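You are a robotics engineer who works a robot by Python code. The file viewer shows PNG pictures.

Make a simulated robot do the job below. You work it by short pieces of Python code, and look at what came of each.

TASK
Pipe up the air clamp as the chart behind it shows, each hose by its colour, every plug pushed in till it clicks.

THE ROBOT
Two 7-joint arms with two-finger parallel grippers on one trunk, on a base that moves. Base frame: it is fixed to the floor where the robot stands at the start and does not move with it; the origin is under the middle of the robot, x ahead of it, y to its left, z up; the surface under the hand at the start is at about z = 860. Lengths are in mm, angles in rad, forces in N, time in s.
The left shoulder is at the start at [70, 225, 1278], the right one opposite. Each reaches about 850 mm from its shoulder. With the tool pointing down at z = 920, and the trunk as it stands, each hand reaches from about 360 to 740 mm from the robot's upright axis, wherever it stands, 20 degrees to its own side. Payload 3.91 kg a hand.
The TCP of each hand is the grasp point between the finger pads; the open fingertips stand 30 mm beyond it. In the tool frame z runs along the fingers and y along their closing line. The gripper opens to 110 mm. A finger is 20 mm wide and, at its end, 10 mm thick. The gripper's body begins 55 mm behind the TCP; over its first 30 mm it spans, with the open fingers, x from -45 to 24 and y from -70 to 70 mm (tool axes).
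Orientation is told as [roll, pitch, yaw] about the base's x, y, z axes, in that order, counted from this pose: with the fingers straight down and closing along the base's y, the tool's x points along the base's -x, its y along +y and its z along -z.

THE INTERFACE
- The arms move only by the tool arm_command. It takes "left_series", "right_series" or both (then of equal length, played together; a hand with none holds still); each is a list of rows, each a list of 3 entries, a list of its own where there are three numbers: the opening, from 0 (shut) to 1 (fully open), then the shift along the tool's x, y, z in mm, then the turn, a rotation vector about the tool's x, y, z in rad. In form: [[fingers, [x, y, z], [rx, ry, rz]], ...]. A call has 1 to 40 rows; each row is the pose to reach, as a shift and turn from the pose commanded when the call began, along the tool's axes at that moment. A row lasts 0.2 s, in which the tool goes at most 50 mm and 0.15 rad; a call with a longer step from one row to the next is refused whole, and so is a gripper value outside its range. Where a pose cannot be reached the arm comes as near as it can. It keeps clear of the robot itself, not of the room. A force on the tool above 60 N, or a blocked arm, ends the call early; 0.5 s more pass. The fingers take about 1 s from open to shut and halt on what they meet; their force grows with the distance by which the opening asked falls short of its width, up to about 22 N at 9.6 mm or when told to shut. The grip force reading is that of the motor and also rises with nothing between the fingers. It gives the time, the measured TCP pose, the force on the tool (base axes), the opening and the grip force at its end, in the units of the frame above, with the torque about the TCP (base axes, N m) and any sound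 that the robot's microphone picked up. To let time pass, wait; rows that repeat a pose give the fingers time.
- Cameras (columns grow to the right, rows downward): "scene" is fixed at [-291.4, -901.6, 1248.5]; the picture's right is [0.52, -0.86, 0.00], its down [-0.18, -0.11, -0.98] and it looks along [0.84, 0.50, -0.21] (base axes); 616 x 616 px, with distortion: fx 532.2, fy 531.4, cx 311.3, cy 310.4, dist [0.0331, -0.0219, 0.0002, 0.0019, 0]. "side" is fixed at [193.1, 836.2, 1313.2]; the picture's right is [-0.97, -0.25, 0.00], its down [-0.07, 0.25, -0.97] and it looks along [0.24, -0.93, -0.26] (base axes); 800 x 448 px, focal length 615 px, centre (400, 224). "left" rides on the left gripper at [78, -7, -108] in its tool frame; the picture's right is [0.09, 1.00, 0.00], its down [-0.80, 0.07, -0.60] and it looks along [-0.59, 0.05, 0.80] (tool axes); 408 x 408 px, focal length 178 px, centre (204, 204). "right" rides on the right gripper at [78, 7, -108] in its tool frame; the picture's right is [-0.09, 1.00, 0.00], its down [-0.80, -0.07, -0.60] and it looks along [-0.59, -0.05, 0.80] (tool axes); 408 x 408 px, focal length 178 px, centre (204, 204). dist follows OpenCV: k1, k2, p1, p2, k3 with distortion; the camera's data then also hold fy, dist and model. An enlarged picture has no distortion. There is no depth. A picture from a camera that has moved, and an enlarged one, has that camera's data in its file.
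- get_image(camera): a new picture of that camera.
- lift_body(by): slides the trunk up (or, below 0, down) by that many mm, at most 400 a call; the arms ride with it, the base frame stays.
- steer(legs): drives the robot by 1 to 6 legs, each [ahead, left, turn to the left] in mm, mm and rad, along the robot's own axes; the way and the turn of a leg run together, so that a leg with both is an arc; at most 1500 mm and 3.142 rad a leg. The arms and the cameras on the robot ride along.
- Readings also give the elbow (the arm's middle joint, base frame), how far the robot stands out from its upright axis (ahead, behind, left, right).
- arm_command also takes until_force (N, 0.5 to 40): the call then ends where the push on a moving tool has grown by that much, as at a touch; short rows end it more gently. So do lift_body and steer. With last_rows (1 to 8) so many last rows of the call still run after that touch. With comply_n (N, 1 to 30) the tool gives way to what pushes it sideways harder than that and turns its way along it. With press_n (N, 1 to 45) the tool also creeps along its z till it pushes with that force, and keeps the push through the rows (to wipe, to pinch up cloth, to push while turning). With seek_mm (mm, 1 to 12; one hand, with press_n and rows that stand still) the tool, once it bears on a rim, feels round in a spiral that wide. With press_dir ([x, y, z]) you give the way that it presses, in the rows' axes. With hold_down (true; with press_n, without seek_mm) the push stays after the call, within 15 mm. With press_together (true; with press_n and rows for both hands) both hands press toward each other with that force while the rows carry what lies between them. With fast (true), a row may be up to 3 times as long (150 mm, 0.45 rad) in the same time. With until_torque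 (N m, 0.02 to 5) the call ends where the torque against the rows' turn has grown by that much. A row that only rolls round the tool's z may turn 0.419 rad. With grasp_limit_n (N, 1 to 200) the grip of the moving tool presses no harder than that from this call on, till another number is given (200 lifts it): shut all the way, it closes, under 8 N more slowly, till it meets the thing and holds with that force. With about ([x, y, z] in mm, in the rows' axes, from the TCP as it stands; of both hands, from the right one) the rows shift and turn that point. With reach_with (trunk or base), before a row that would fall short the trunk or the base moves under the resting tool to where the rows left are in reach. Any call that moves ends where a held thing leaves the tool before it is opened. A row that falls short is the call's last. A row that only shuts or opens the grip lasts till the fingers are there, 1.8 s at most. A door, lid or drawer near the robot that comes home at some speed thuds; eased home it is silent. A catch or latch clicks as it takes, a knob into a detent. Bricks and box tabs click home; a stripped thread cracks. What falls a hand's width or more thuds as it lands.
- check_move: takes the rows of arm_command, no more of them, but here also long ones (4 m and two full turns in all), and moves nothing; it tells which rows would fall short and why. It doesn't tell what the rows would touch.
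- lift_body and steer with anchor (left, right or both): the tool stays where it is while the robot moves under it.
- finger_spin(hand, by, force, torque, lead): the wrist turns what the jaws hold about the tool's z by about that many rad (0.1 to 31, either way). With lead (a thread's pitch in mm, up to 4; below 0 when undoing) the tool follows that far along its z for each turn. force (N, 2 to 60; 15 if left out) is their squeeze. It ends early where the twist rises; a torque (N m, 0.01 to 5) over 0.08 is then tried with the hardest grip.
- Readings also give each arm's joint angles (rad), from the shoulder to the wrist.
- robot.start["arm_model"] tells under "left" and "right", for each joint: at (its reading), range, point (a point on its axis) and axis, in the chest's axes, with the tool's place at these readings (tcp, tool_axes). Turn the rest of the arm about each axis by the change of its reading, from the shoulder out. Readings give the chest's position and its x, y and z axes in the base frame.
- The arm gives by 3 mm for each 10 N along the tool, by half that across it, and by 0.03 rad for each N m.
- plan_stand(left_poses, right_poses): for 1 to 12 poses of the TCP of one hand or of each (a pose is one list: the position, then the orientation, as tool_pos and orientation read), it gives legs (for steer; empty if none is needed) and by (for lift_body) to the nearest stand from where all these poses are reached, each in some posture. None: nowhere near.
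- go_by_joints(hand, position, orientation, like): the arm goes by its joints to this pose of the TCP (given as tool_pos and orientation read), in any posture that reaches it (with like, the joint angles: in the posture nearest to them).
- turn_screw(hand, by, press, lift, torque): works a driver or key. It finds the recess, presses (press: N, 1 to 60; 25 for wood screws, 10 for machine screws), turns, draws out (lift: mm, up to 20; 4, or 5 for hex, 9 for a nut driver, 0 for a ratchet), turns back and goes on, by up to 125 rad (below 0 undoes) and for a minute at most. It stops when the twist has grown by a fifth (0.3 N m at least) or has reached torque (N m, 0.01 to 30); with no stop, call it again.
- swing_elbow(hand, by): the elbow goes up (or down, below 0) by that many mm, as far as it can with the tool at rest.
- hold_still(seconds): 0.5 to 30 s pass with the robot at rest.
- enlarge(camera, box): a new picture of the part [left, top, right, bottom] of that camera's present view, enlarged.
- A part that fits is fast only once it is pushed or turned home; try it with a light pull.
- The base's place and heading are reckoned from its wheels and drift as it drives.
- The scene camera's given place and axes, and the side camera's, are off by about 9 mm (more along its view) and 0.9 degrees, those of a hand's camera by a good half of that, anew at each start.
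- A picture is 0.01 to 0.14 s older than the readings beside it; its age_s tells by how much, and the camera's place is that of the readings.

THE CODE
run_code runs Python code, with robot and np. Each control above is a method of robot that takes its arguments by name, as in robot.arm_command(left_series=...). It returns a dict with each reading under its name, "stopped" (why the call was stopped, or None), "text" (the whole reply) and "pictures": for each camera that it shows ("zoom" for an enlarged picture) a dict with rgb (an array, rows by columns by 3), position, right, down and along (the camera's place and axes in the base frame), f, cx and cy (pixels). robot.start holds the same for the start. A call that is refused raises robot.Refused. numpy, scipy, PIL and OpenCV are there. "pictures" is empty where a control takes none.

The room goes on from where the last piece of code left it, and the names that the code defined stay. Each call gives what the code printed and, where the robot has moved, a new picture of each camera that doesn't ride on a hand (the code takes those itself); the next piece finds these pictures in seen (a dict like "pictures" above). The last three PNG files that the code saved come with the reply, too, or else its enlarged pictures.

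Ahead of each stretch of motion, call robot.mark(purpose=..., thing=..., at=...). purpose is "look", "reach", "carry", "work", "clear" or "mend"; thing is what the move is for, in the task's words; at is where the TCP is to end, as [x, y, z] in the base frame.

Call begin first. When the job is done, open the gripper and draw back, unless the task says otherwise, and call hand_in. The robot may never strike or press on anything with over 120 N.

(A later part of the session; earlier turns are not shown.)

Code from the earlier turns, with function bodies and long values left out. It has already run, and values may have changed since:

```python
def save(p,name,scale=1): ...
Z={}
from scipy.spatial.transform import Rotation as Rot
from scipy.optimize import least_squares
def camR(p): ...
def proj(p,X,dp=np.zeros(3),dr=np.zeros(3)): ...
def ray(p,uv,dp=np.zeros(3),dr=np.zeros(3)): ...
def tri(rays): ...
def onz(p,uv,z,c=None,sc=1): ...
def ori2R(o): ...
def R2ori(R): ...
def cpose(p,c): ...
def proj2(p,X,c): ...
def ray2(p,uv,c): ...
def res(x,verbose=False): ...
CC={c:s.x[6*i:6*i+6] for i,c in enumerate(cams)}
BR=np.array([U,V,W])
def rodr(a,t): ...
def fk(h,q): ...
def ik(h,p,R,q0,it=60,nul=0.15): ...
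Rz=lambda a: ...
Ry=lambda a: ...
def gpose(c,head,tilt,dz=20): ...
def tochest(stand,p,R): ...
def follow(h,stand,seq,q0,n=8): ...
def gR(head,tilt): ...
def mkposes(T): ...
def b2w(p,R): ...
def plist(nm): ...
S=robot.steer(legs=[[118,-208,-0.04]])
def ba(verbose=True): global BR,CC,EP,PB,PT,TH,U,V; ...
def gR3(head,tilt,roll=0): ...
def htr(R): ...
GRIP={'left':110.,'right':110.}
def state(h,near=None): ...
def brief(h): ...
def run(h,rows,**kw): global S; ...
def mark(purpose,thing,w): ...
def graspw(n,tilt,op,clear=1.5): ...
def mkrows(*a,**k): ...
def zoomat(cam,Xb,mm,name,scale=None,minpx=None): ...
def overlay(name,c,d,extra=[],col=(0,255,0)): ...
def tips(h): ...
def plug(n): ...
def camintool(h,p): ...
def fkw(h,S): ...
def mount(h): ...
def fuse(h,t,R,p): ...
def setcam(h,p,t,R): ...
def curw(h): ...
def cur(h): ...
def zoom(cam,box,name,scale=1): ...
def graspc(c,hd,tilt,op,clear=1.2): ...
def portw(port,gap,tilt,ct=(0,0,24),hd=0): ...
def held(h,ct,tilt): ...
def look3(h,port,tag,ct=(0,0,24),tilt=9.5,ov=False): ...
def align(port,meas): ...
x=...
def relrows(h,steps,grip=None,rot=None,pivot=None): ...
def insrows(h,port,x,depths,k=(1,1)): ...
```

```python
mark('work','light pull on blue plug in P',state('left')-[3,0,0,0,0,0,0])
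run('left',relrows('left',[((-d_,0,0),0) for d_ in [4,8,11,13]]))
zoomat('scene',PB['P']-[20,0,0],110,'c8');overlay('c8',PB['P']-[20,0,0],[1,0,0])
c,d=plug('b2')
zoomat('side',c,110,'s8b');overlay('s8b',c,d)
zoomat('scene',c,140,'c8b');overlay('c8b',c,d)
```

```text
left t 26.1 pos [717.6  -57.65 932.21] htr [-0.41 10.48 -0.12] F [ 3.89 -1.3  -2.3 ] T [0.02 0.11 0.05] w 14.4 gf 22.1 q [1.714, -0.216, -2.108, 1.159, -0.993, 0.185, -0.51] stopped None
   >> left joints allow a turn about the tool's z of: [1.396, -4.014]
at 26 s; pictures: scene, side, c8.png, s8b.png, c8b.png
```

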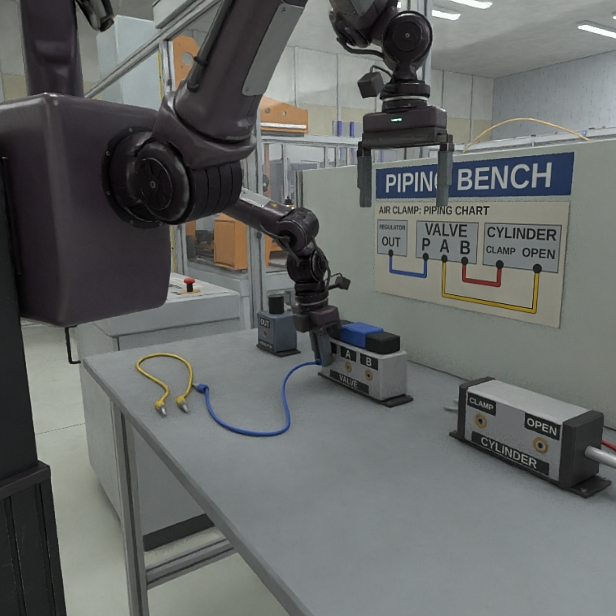

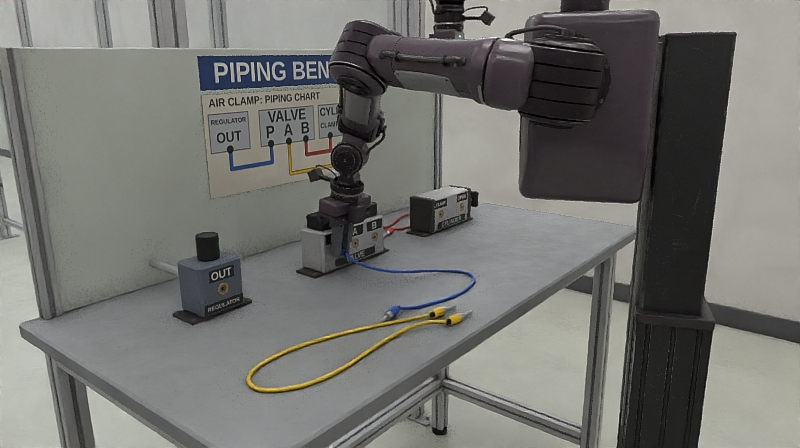

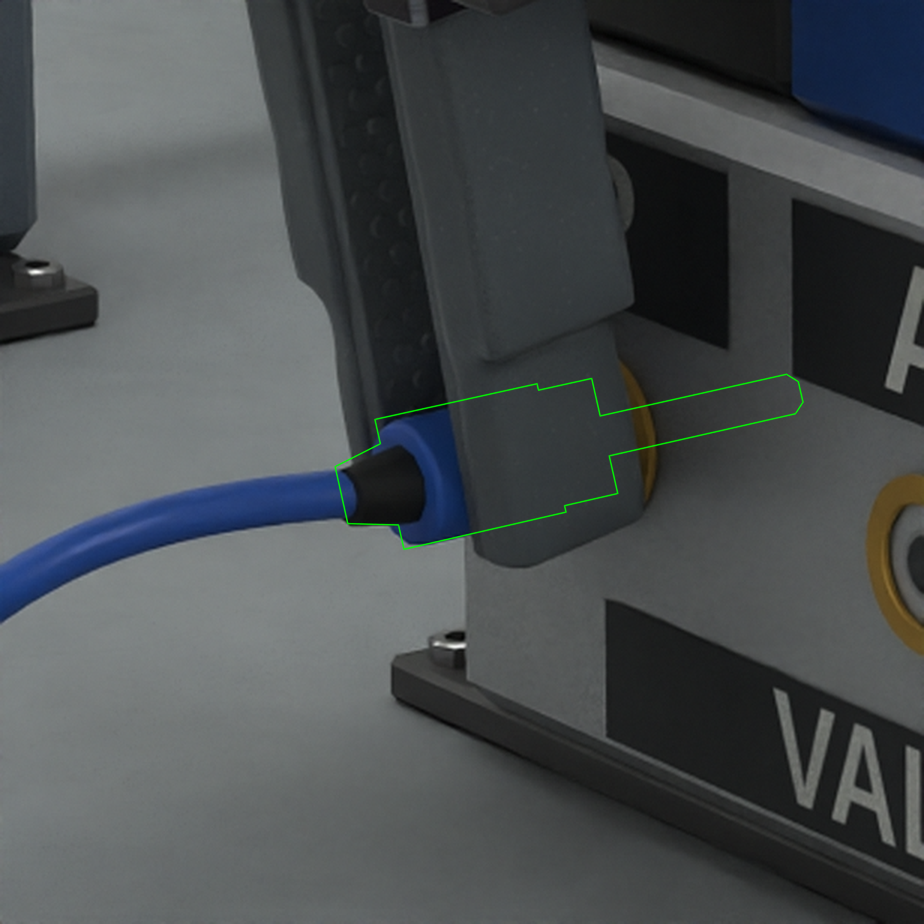

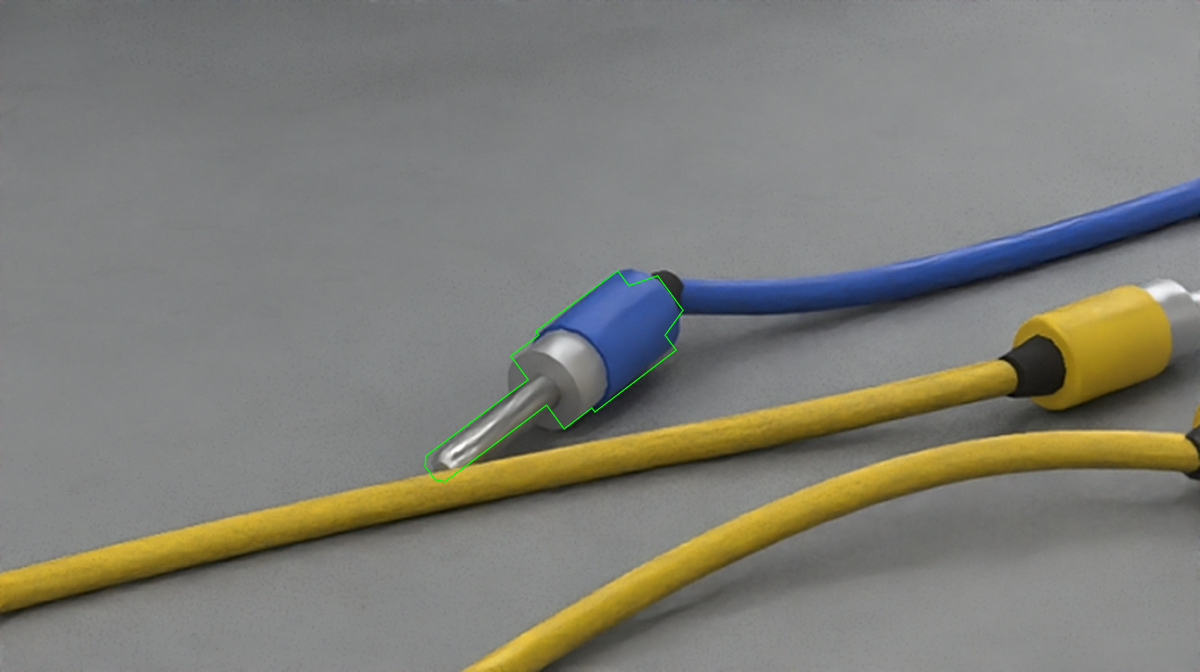

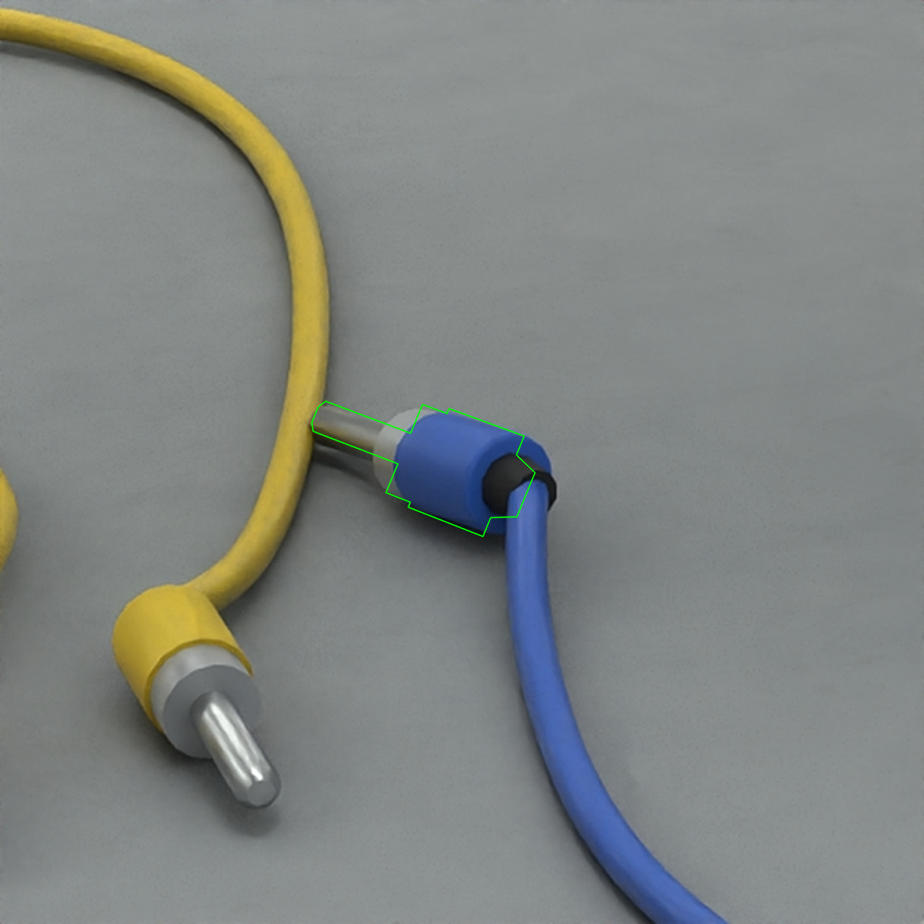

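```python
w0=state('left');w0[0]-=2
g=graspc([489.3,47.8],96.5,4,27);pre=g+[0,0,30,0,0,0,0]
up=w0+[-6,0,30,0,0,0,27]
w0[6]=27
mid=(up+pre)/2+[-10,0,25,0,0,0,0]
rows=[[27/110,[0,0,0],[0,0,0]]]+mkrows(w0,[up,mid,pre],v=35,w=0.14);print(len(rows))
ck=robot.check_move(left_series=rows)['text'];print(ck)
if 'every row' in ck:
    mark('clear','blue plug in P',w0)
    run('left',rows[:1])
    mark('reach','second blue hose plug',pre)
    w0=state('left');run('left',mkrows(w0,[up,mid,pre],v=35,w=0.14));print(pre)
c,d=plug('b2')
zoomat('left',c+d*12,130,'l9');overlay('l9',c,d,tips('left'))
zoomat('scene',PB['P']-[20,0,0],110,'c9');
zoomat('side',c+[0,0,15],110,'s9');overlay('s9',c,d,tips('left'))
```

```text
17
every row is in reach
left t 27.9 pos [717.65 -57.58 932.41] htr [-0.44 10.37 -0.19] F [ 0.58 -0.07 -0.1 ] T [ 0.01 -0.02 -0.01] w 27.6 gf 0.0 q [1.71, -0.222, -2.11, 1.147, -0.993, 0.194, -0.517] stopped None
   >> left joints allow a turn about the tool's z of: [1.222, -4.014]
left t 31.5 pos [487.91  47.85 922.15] htr [96.36  4.22 -0.12] F [-0.76 -0.02  0.  ] T [-0.03 -0.    0.  ] w 27.6 gf 0.1 q [1.679, 0.347, -2.007, 2.046, -1.239, -0.105, 1.391] stopped None
   >> left joints allow a turn about the tool's z of: [4.712, -1.571]
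[489.49  46.14 921.52  96.5    4.     0.    27.  ]
at 32 s; pictures: scene, side, l9.png, c9.png, s9.png
```

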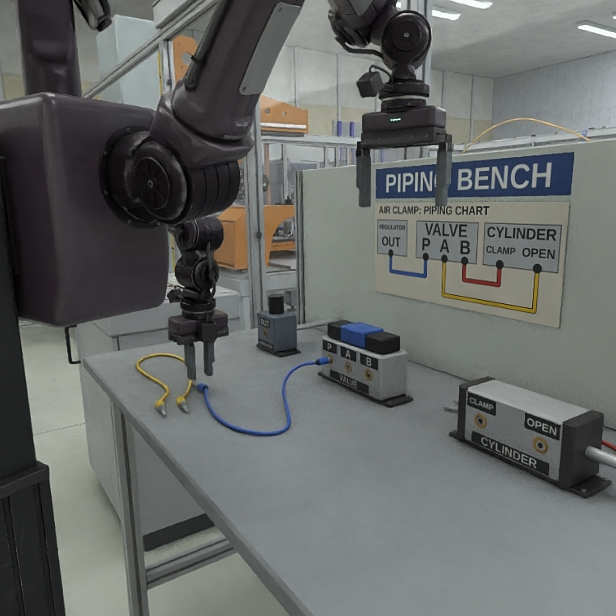

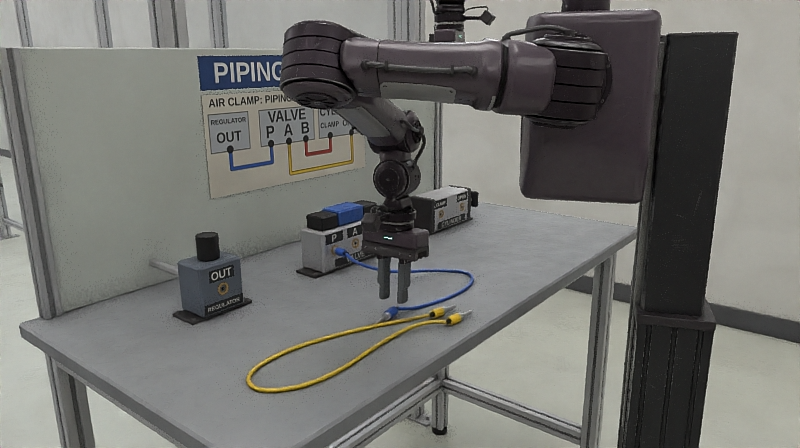

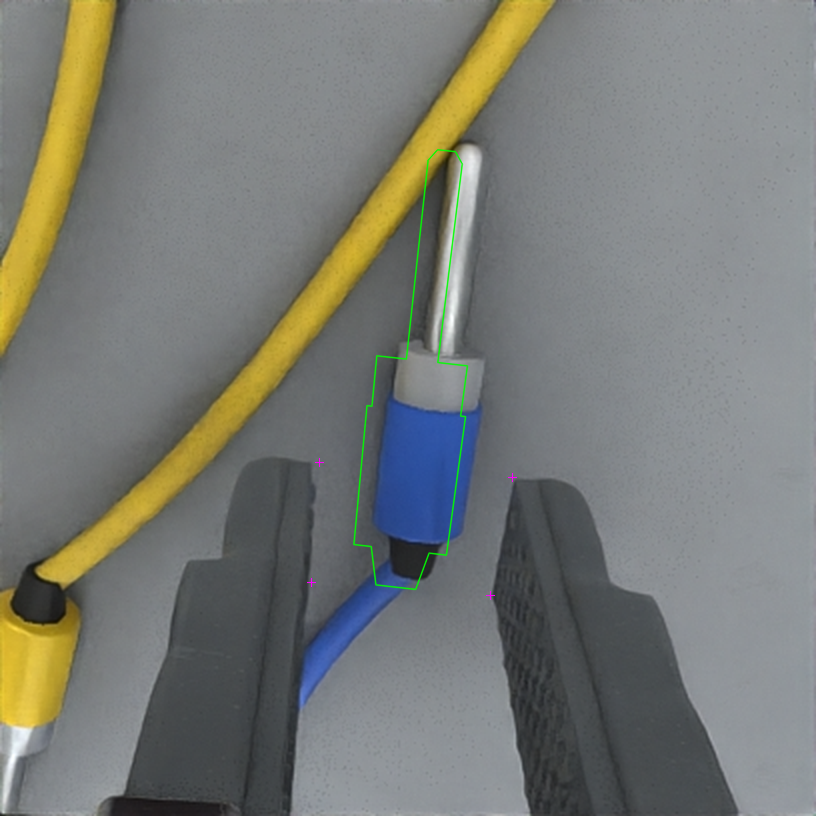

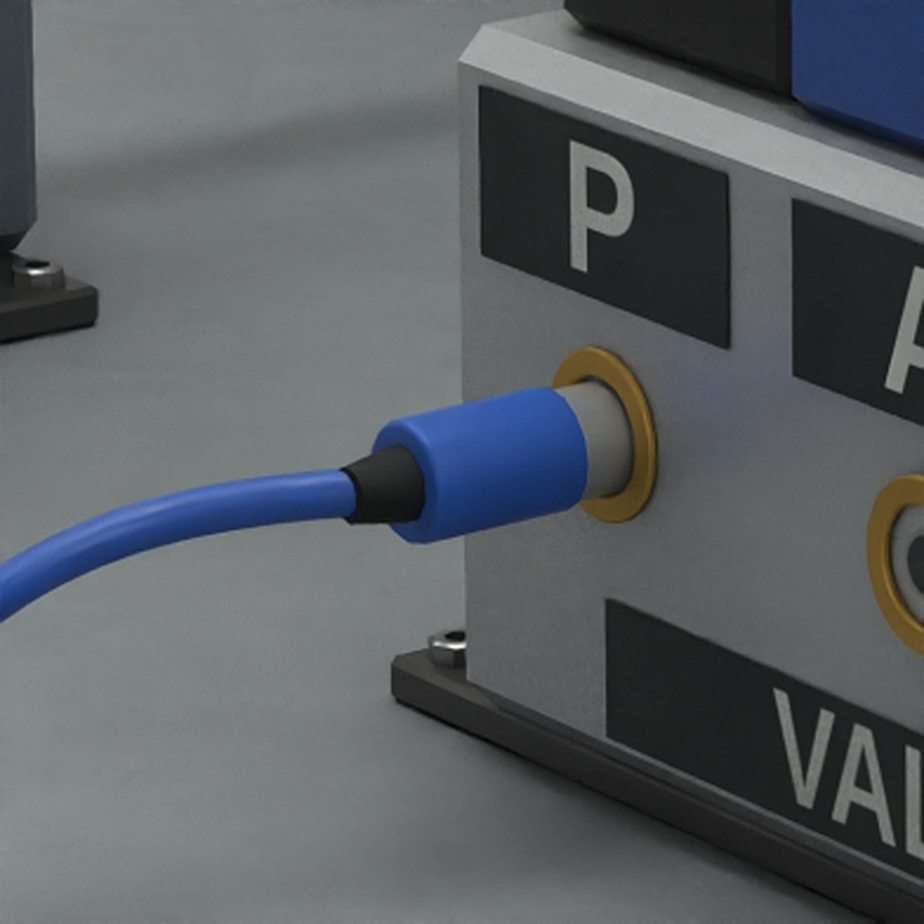

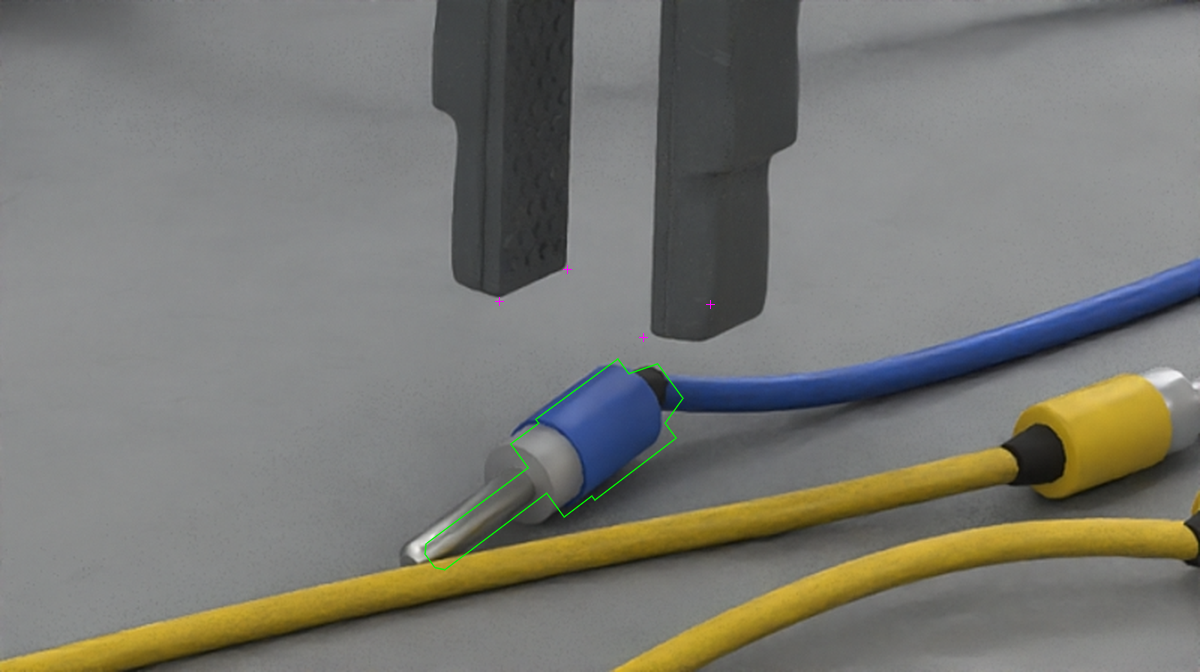

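```python
def fitplug(c0,hd0,meas,zc=None,pitch0=0):
    def mk(x): return x[:3],np.array([np.cos(x[3])*np.cos(x[4]),np.sin(x[3])*np.cos(x[4]),np.sin(x[4])])
    def res(x):
        c,d=mk(x);r=[]
        for im,m in meas.items():
            p=Z[im];pr=lambda X:proj2(p,BR.T@X,CC[im[0]])*p['sc']
            k=((BR.T@c-p['position'])@p['along'])/p['f']/p['sc']
            a=pr(c+49*d);b=pr(c-19*d);t=(a-b)/np.linalg.norm(a-b);n=np.array([-t[1],t[0]]);ns=[]
            if 'tip' in m: e=(a-m['tip'])*k;ns.append(e@n);r.append(e@t/1.2)
            if 'back' in m: e=(b-m['back'])*k;ns.append(e@n);r.append(e@t/1.5)
            if 'base' in m: e=(pr(c+20*d)-m['base'])*k;ns.append(e@n);r.append(e@t/1.2)
            ns=np.array(ns);r+=list((ns-ns.mean())/0.25)+[ns.mean()/(0.3 if im[0] in 'lr' else 0.8)]
        if zc is not None: r.append((c[2]-zc)/0.7)
        return np.array(r+[(x[4]-np.radians(pitch0))/0.08])
    s=least_squares(res,np.r_[c0,np.radians(hd0),0]);c,d=mk(s.x)
    print('centre',c,'head,pitch',np.degrees(s.x[3:]),'res',s.fun);return c,d,np.degrees(s.x[3]),np.degrees(s.x[4])
c,d,hd,pt=fitplug(c,96,{'l9':dict(tip=(470,143),base=(441,353),back=(412,578)),'s9':dict(tip=(412,557),base=(519,486))},zc=868.5)
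g=graspc(c-1.0*d,hd,4,27);print(g)
mark('reach','second blue hose plug',g)
run('left',mkrows(state('left'),[g],v=12,ease=1.5),until_force=5)
if S['stopped'] is None:
    run('left',[[0,[0,0,0],[0,0,0]]])
zoomat('left',c+d*12,110,'l10');
zoomat('side',c+[0,0,10],90,'s10');
zoomat('scene',c+[0,0,10],140,'c10');
```

```text
centre [491.59  50.45 868.2 ] head,pitch [95.45 -2.37] res [-0.59  0.4   0.37 -0.19 -0.25  0.44 -0.23 -0.05  0.14 -0.27  0.27  0.89 -0.42 -0.52]
[491.85  47.8  891.52  95.45   4.     0.    27.  ]
left t 33.3 pos [491.05  48.53 890.64] htr [95.62  4.01 -0.38] F [0.9  0.19 1.8 ] T [-0.    0.05 -0.02] w 27.5 gf 0.1 q [1.628, 0.321, -2.066, 1.983, -1.173, -0.159, 1.34] stopped None
   >> left joints allow a turn about the tool's z of: [4.538, -1.745]
left t 34.1 pos [490.7   47.89 890.72] htr [95.3   3.85 -0.02] F [ 0.43 -0.46  0.7 ] T [-0.04 -0.01 -0.02] w 14.3 gf 21.6 q [1.628, 0.323, -2.066, 1.977, -1.171, -0.152, 1.328] stopped None
   >> left joints allow a turn about the tool's z of: [4.538, -1.745]
at 34 s; pictures: scene, side, l10.png, s10.png, c10.png
```

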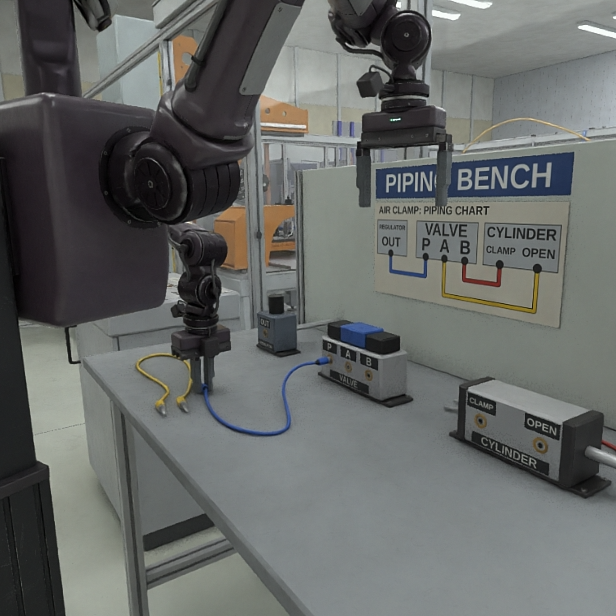

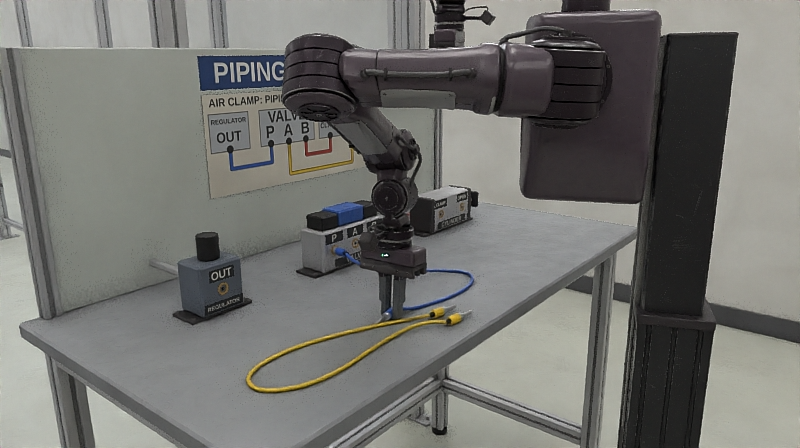

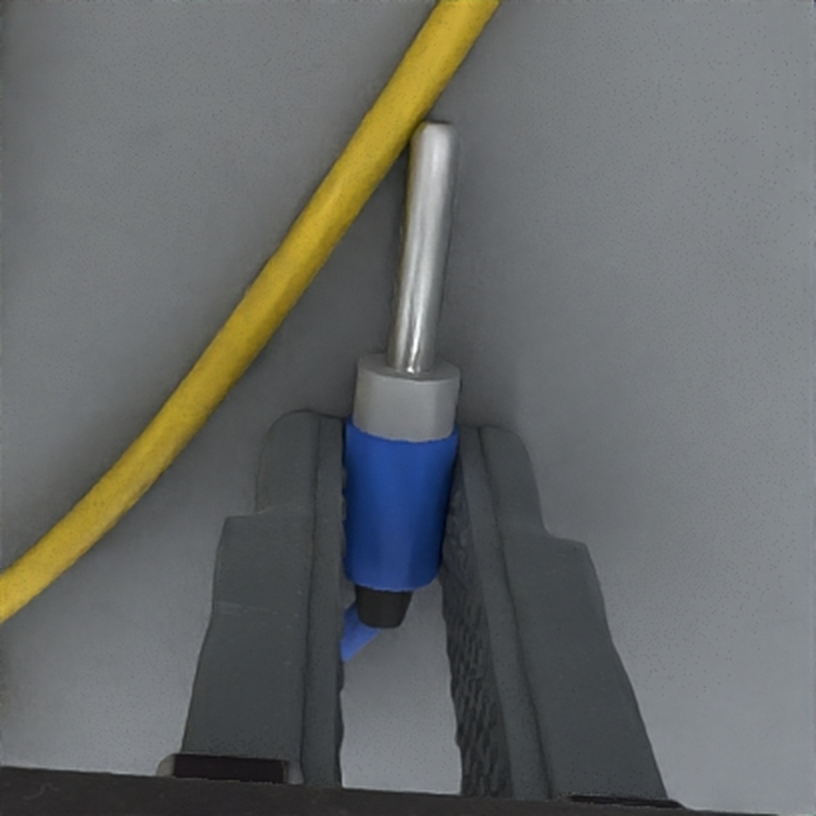

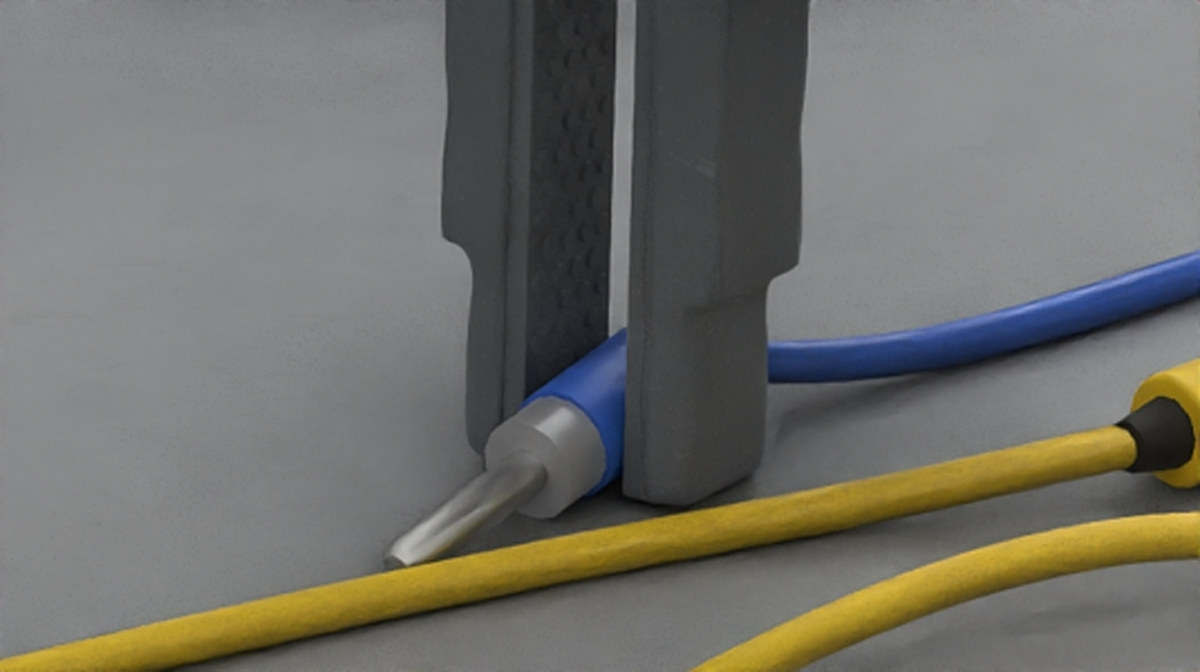

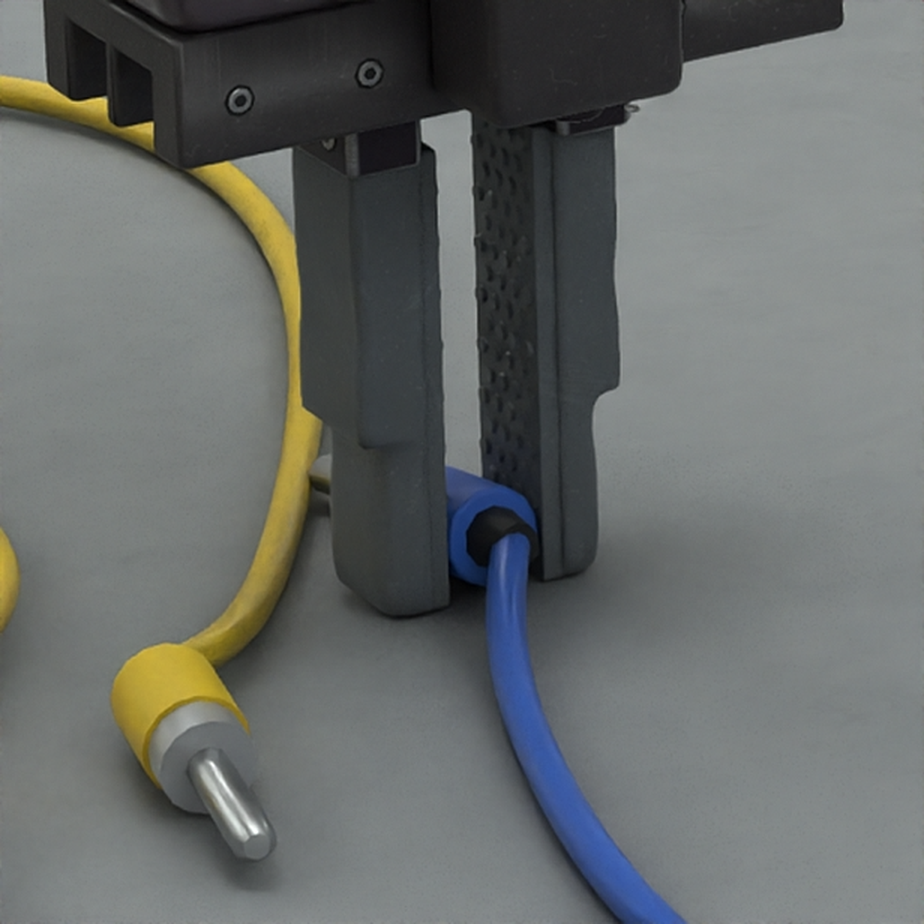

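```python
c,d,hd,pt=fitplug(c,96,{'l10':dict(tip=(436,122),base=(410,368),back=(381,626)),'s10':dict(tip=(398,563),base=(527,468)),'c10':dict(back=(519,545),tip=(314,470))},zc=868.5)
def intool(h,c,d):
    p,R=cur(h);ct=R.T@(c-p);dt=R.T@d;print('in tool',ct,np.degrees([np.arctan2(dt[2],dt[0]),dt[1]]));return ct,np.degrees(np.arctan2(dt[2],dt[0]))
ct,tl=intool('left',c,d);tl+=0.7
w0=state('left');w1=portw('OUT',9,tl,ct,hd=-0.5);print(w1)
up=w0+[8,2,28,-3,0,0,0]
mid=(w0+w1)/2+[-12,18,30,-6,0,0,0]
rows=mkrows(w0,[up,mid,w1],v=30,w=0.13);print(len(rows))
ck=robot.check_move(left_series=rows)['text'];print(ck)
if 'every row' in ck and 4<tl<14:
    mark('carry','blue hose plug to regulator OUT',w1)
    run('left',rows)
    look3('left','OUT','11',ct,tl)
```

```text
centre [490.27  50.68 869.3 ] head,pitch [95.37 -5.06] res [ 0.05  0.31  0.62  0.08  0.23 -0.31  0.16 -0.18 -0.19 -0.35  0.35 -0.69 -0.78 -0.29  0.37 -0.37 -0.46  1.15 -1.1 ]
in tool [ 1.38 -0.18 21.56] [ 8.91 -0.07]
[672.9  226.87 930.15  -0.5    9.61   0.     0.  ]
16
every row is in reach
left t 35.4 pos [522.13  79.75 932.82] htr [76.29  4.51 -0.05] F [-0.27  1.31 -0.6 ] T [-0.04  0.01  0.01] w 0.0 gf 16.5 q [1.754, 0.394, -2.051, 1.974, -1.19, -0.049, 0.918] stopped stopped in row 5 (left hand): the held thing left the tool; the commanded pose is now the measured one
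   >> left joints allow a turn about the tool's z of: [4.189, -2.094]
   >> stopped in row 5 (left hand): the held thing left the tool; the commanded pose is now the measured one
l11 pred tip [-11.38 521.77] port [ 2438.33 -1256.36]
s11 pred tip [1379.27  516.17] port [-517.98  328.13]
c11 pred tip [-192.99  686.57] port [964.76 222.72]
at 36 s; pictures: scene, side, l11.png, s11.png, c11.png
```

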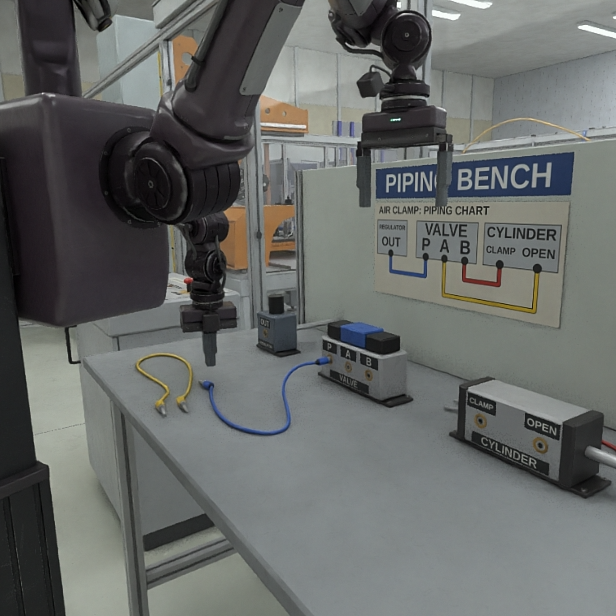

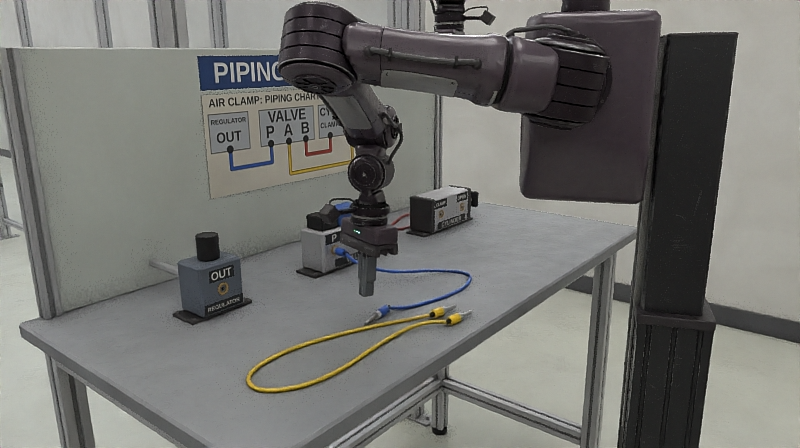

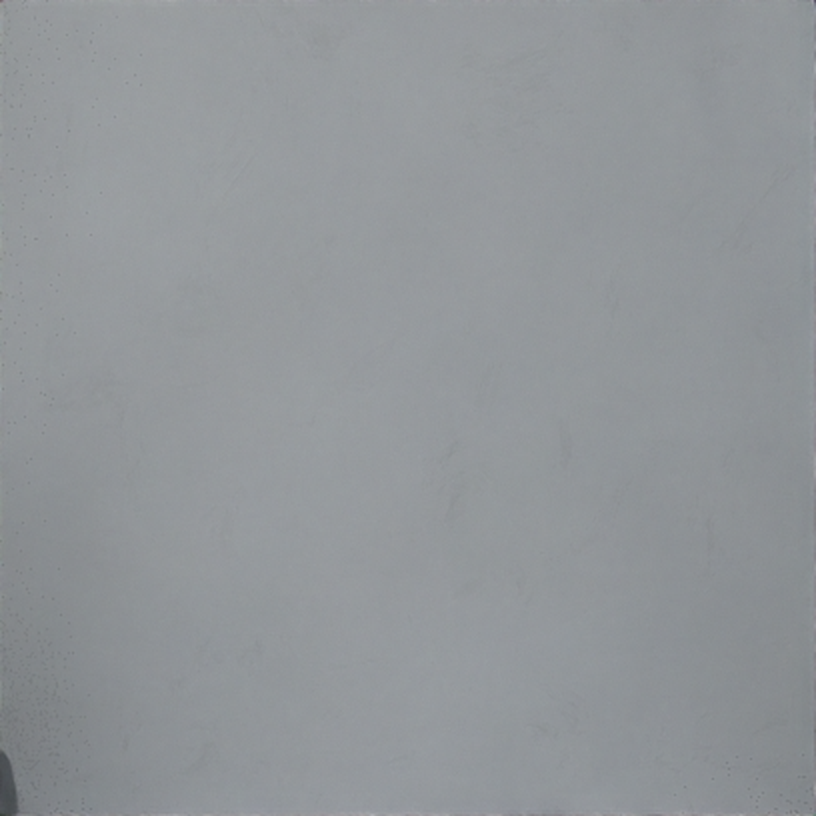

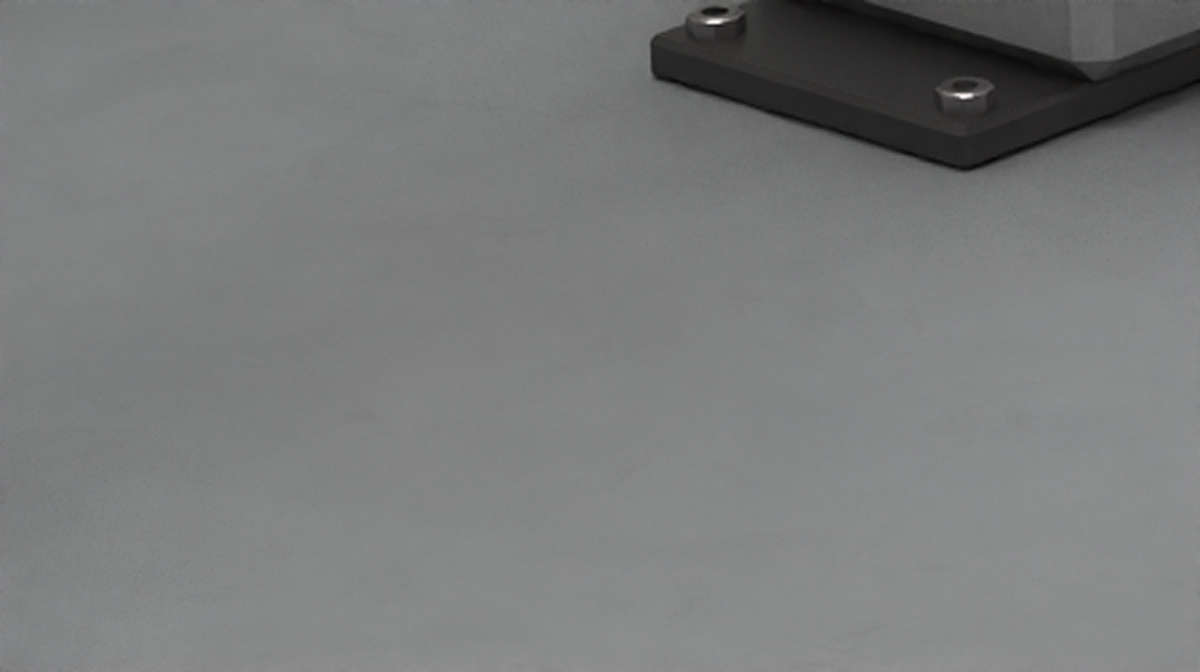

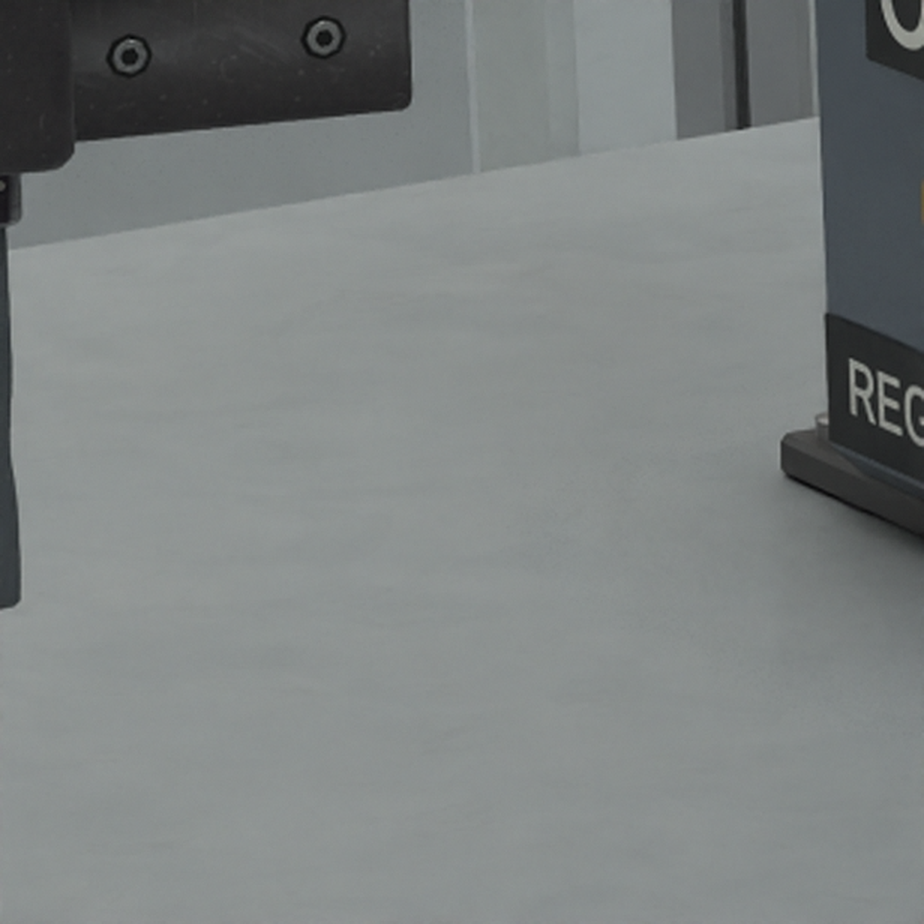

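```python
print([round(r[0],3) for r in rows])
S0=robot.start['pictures']['side']
def onzb(p,uv,z,k,sc=1):
    o,d=ray2(p,np.array(uv)/sc,CC[k]);return BR@(o+d*(z-o[2])/d[2])
c=onzb(S0,(383,311),868,'s');print(c)
zoomat('left',c+[0,12,0],150,'l12');
zoomat('side',c+[0,0,15],110,'s12');
zoomat('scene',c+[0,0,10],140,'c12');
```

```text
[0.0, 0.0, 0.0, 0.0, 0.0, 0.0, 0.0, 0.0, 0.0, 0.0, 0.0, 0.0, 0.0, 0.0, 0.0, 0.0]
[507.84  53.97 868.  ]
at 36 s; pictures: l12.png, s12.png, c12.png
```

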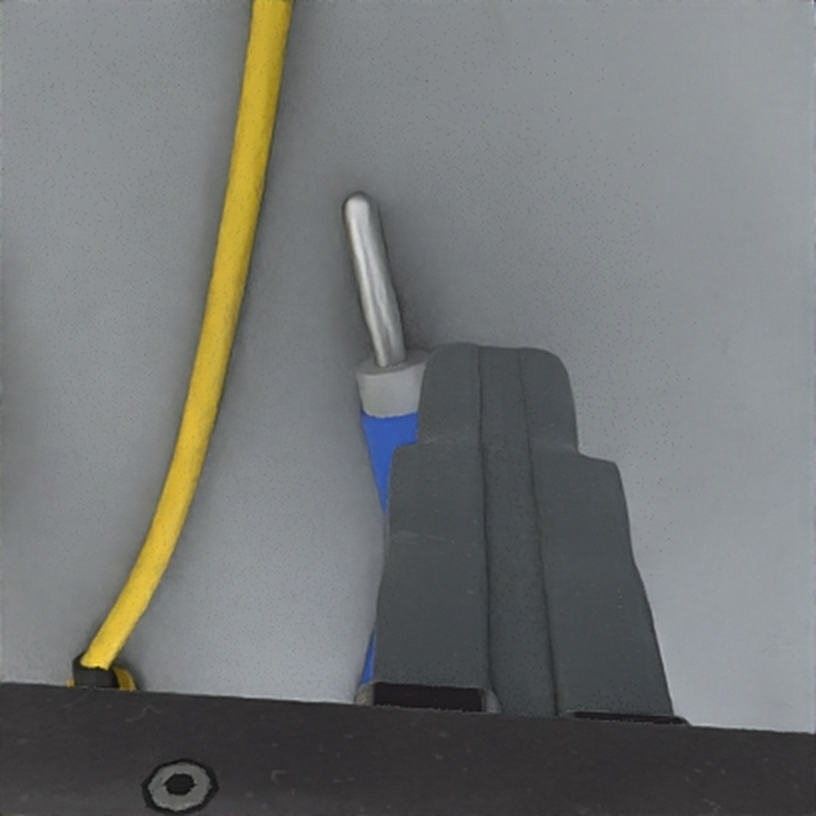

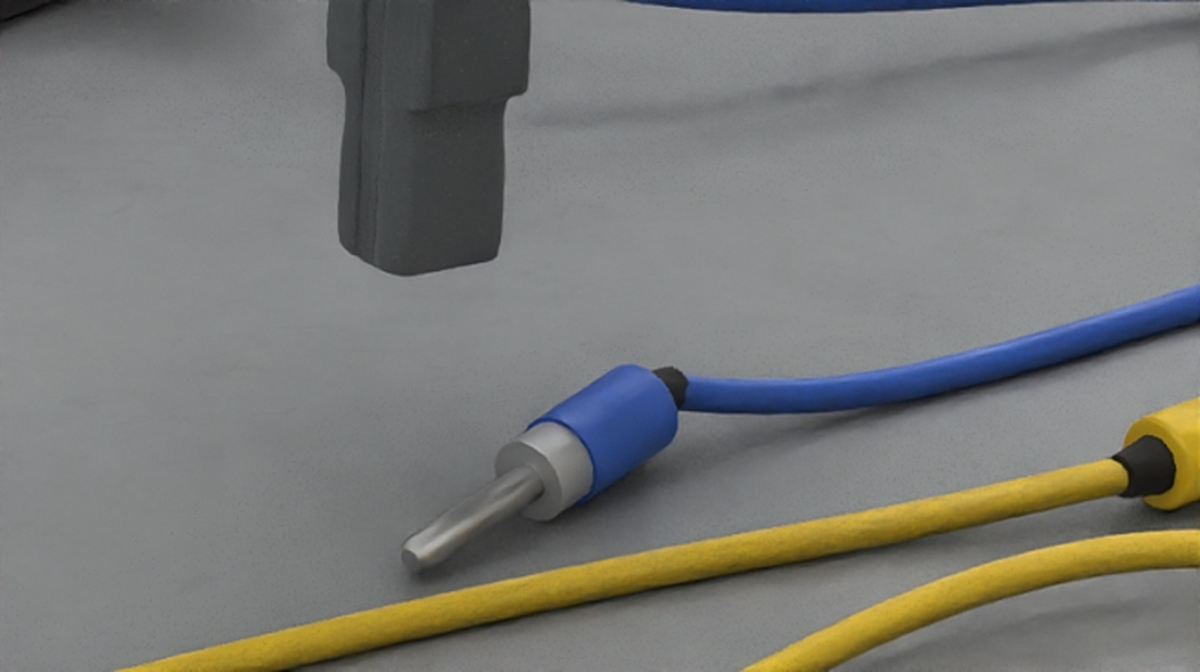

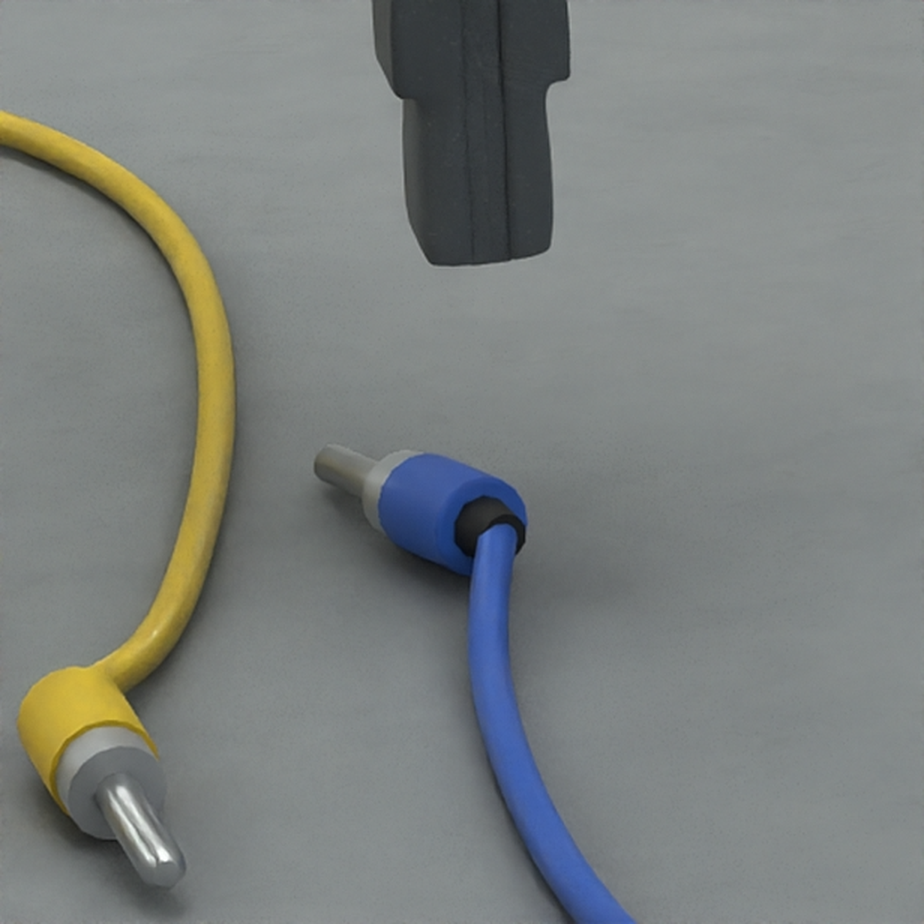

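```python
c,d,hd,pt=fitplug(c,93,{'l12':dict(tip=(356,192),base=(391,360)),'s12':dict(tip=(410,561),base=(526,481)),'c12':dict(back=(508,532),tip=(322,460))},zc=868.7)
g=graspc(c,hd,5,30,clear=1.0);print(g)
w0=state('left')
mark('mend','second blue hose plug',g)
ab=g+[1,2,24,-1,0,0,0]
rows=mkrows(w0,[ab,g],v=10,w=0.08,ease=1.5)
for r in rows: r[0]=30/110
run('left',rows,until_force=5)
zoomat('left',c+d*12,110,'l13');overlay('l13',c,d,tips('left'))
```

```text
centre [505.79  57.63 869.4 ] head,pitch [91.7 -6.4] res [-0.56 -0.03 -0.46  0.46  0.07  0.52  0.62  0.19 -0.19 -0.25 -0.41  0.37  0.14 -0.14 -0.7   0.99 -1.4 ]
[505.86  55.55 891.46  91.7    5.     0.    30.  ]
left t 38.5 pos [506.48  56.29 892.25] htr [91.63  4.94  0.1 ] F [ 0.3  -0.41  0.3 ] T [ 0.02  0.01 -0.01] w 30.1 gf 0.0 q [1.627, 0.318, -2.053, 1.927, -1.196, -0.138, 1.225] stopped None
   >> left joints allow a turn about the tool's z of: [4.538, -1.745]
at 39 s; pictures: scene, side, l13.png
```

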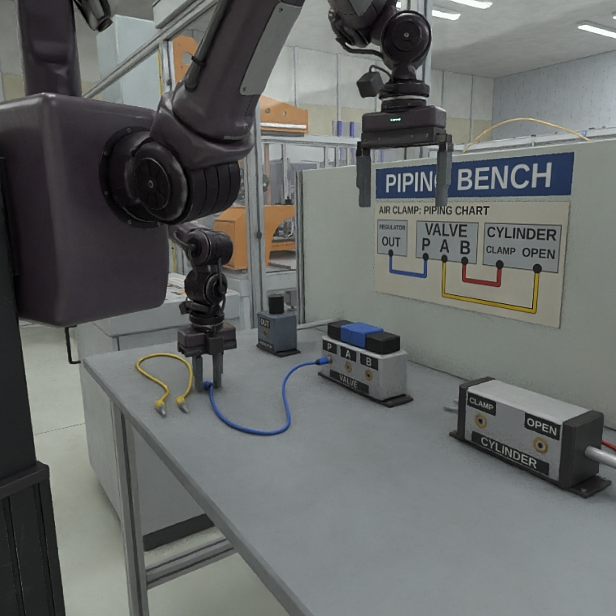

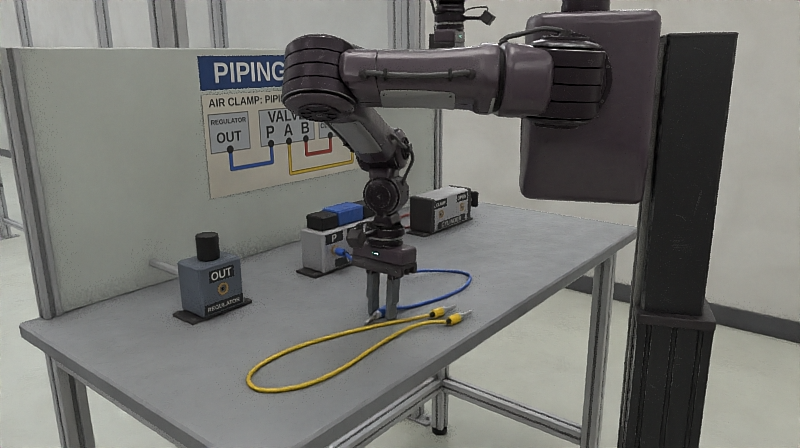

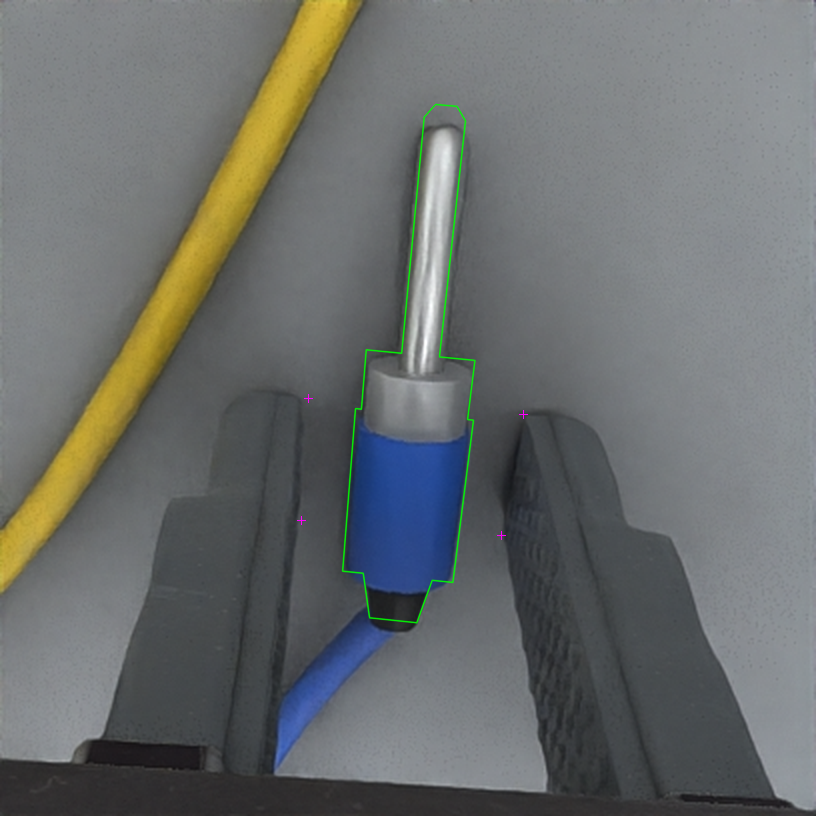

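```python
run('left',relrows('left',[((0,-1.8,-0.8),0)],grip=0))
ct=np.array([0,0,22.3]);tl=11.5
w0=state('left');w1=portw('OUT',9,tl,ct,hd=-0.5);print(w1)
up=w0+[8,2,26,-3,0,0,0]
mid=(w0+w1)/2+[-12,18,22,-6,0,0,0]
rows=mkrows(w0,[up,mid,w1],v=24,w=0.11,ease=3.5);print(len(rows))
ck=robot.check_move(left_series=rows)['text'];print(ck)
if 'every row' in ck and 13<S['left_grip_width']<16:
    mark('carry','blue hose plug to regulator OUT',w1)
    run('left',rows)
    if S['stopped'] is None: look3('left','OUT','14',ct,tl)
```

```text
left t 39.3 pos [506.67  54.67 890.7 ] htr [91.62  5.02  0.17] F [ 1.16 -0.13  1.2 ] T [0.03 0.03 0.04] w 14.2 gf 21.9 q [1.621, 0.309, -2.053, 1.922, -1.197, -0.138, 1.23] stopped None
   >> left joints allow a turn about the tool's z of: [4.538, -1.745]
[673.41 227.04 930.97  -0.5   11.5    0.     0.  ]
19
every row is in reach
left t 43.4 pos [673.32 225.54 931.4 ] htr [-0.18 11.54 -0.21] F [ 0.43 -0.46 -0.4 ] T [ 0.02 -0.01  0.  ] w 14.3 gf 22.0 q [1.787, 0.482, -2.222, 1.449, -0.873, 0.14, -0.951] stopped None
   >> left joints allow a turn about the tool's z of: [2.269, -4.363]
l14 pred tip [435.13 242.76] port [429.38 160.06]
s14 pred tip [495.66 290.24] port [434.07 280.13]
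c14 pred tip [630.1  447.45] port [690.03 436.51]
at 44 s; pictures: scene, side, l14.png, s14.png, c14.png
```

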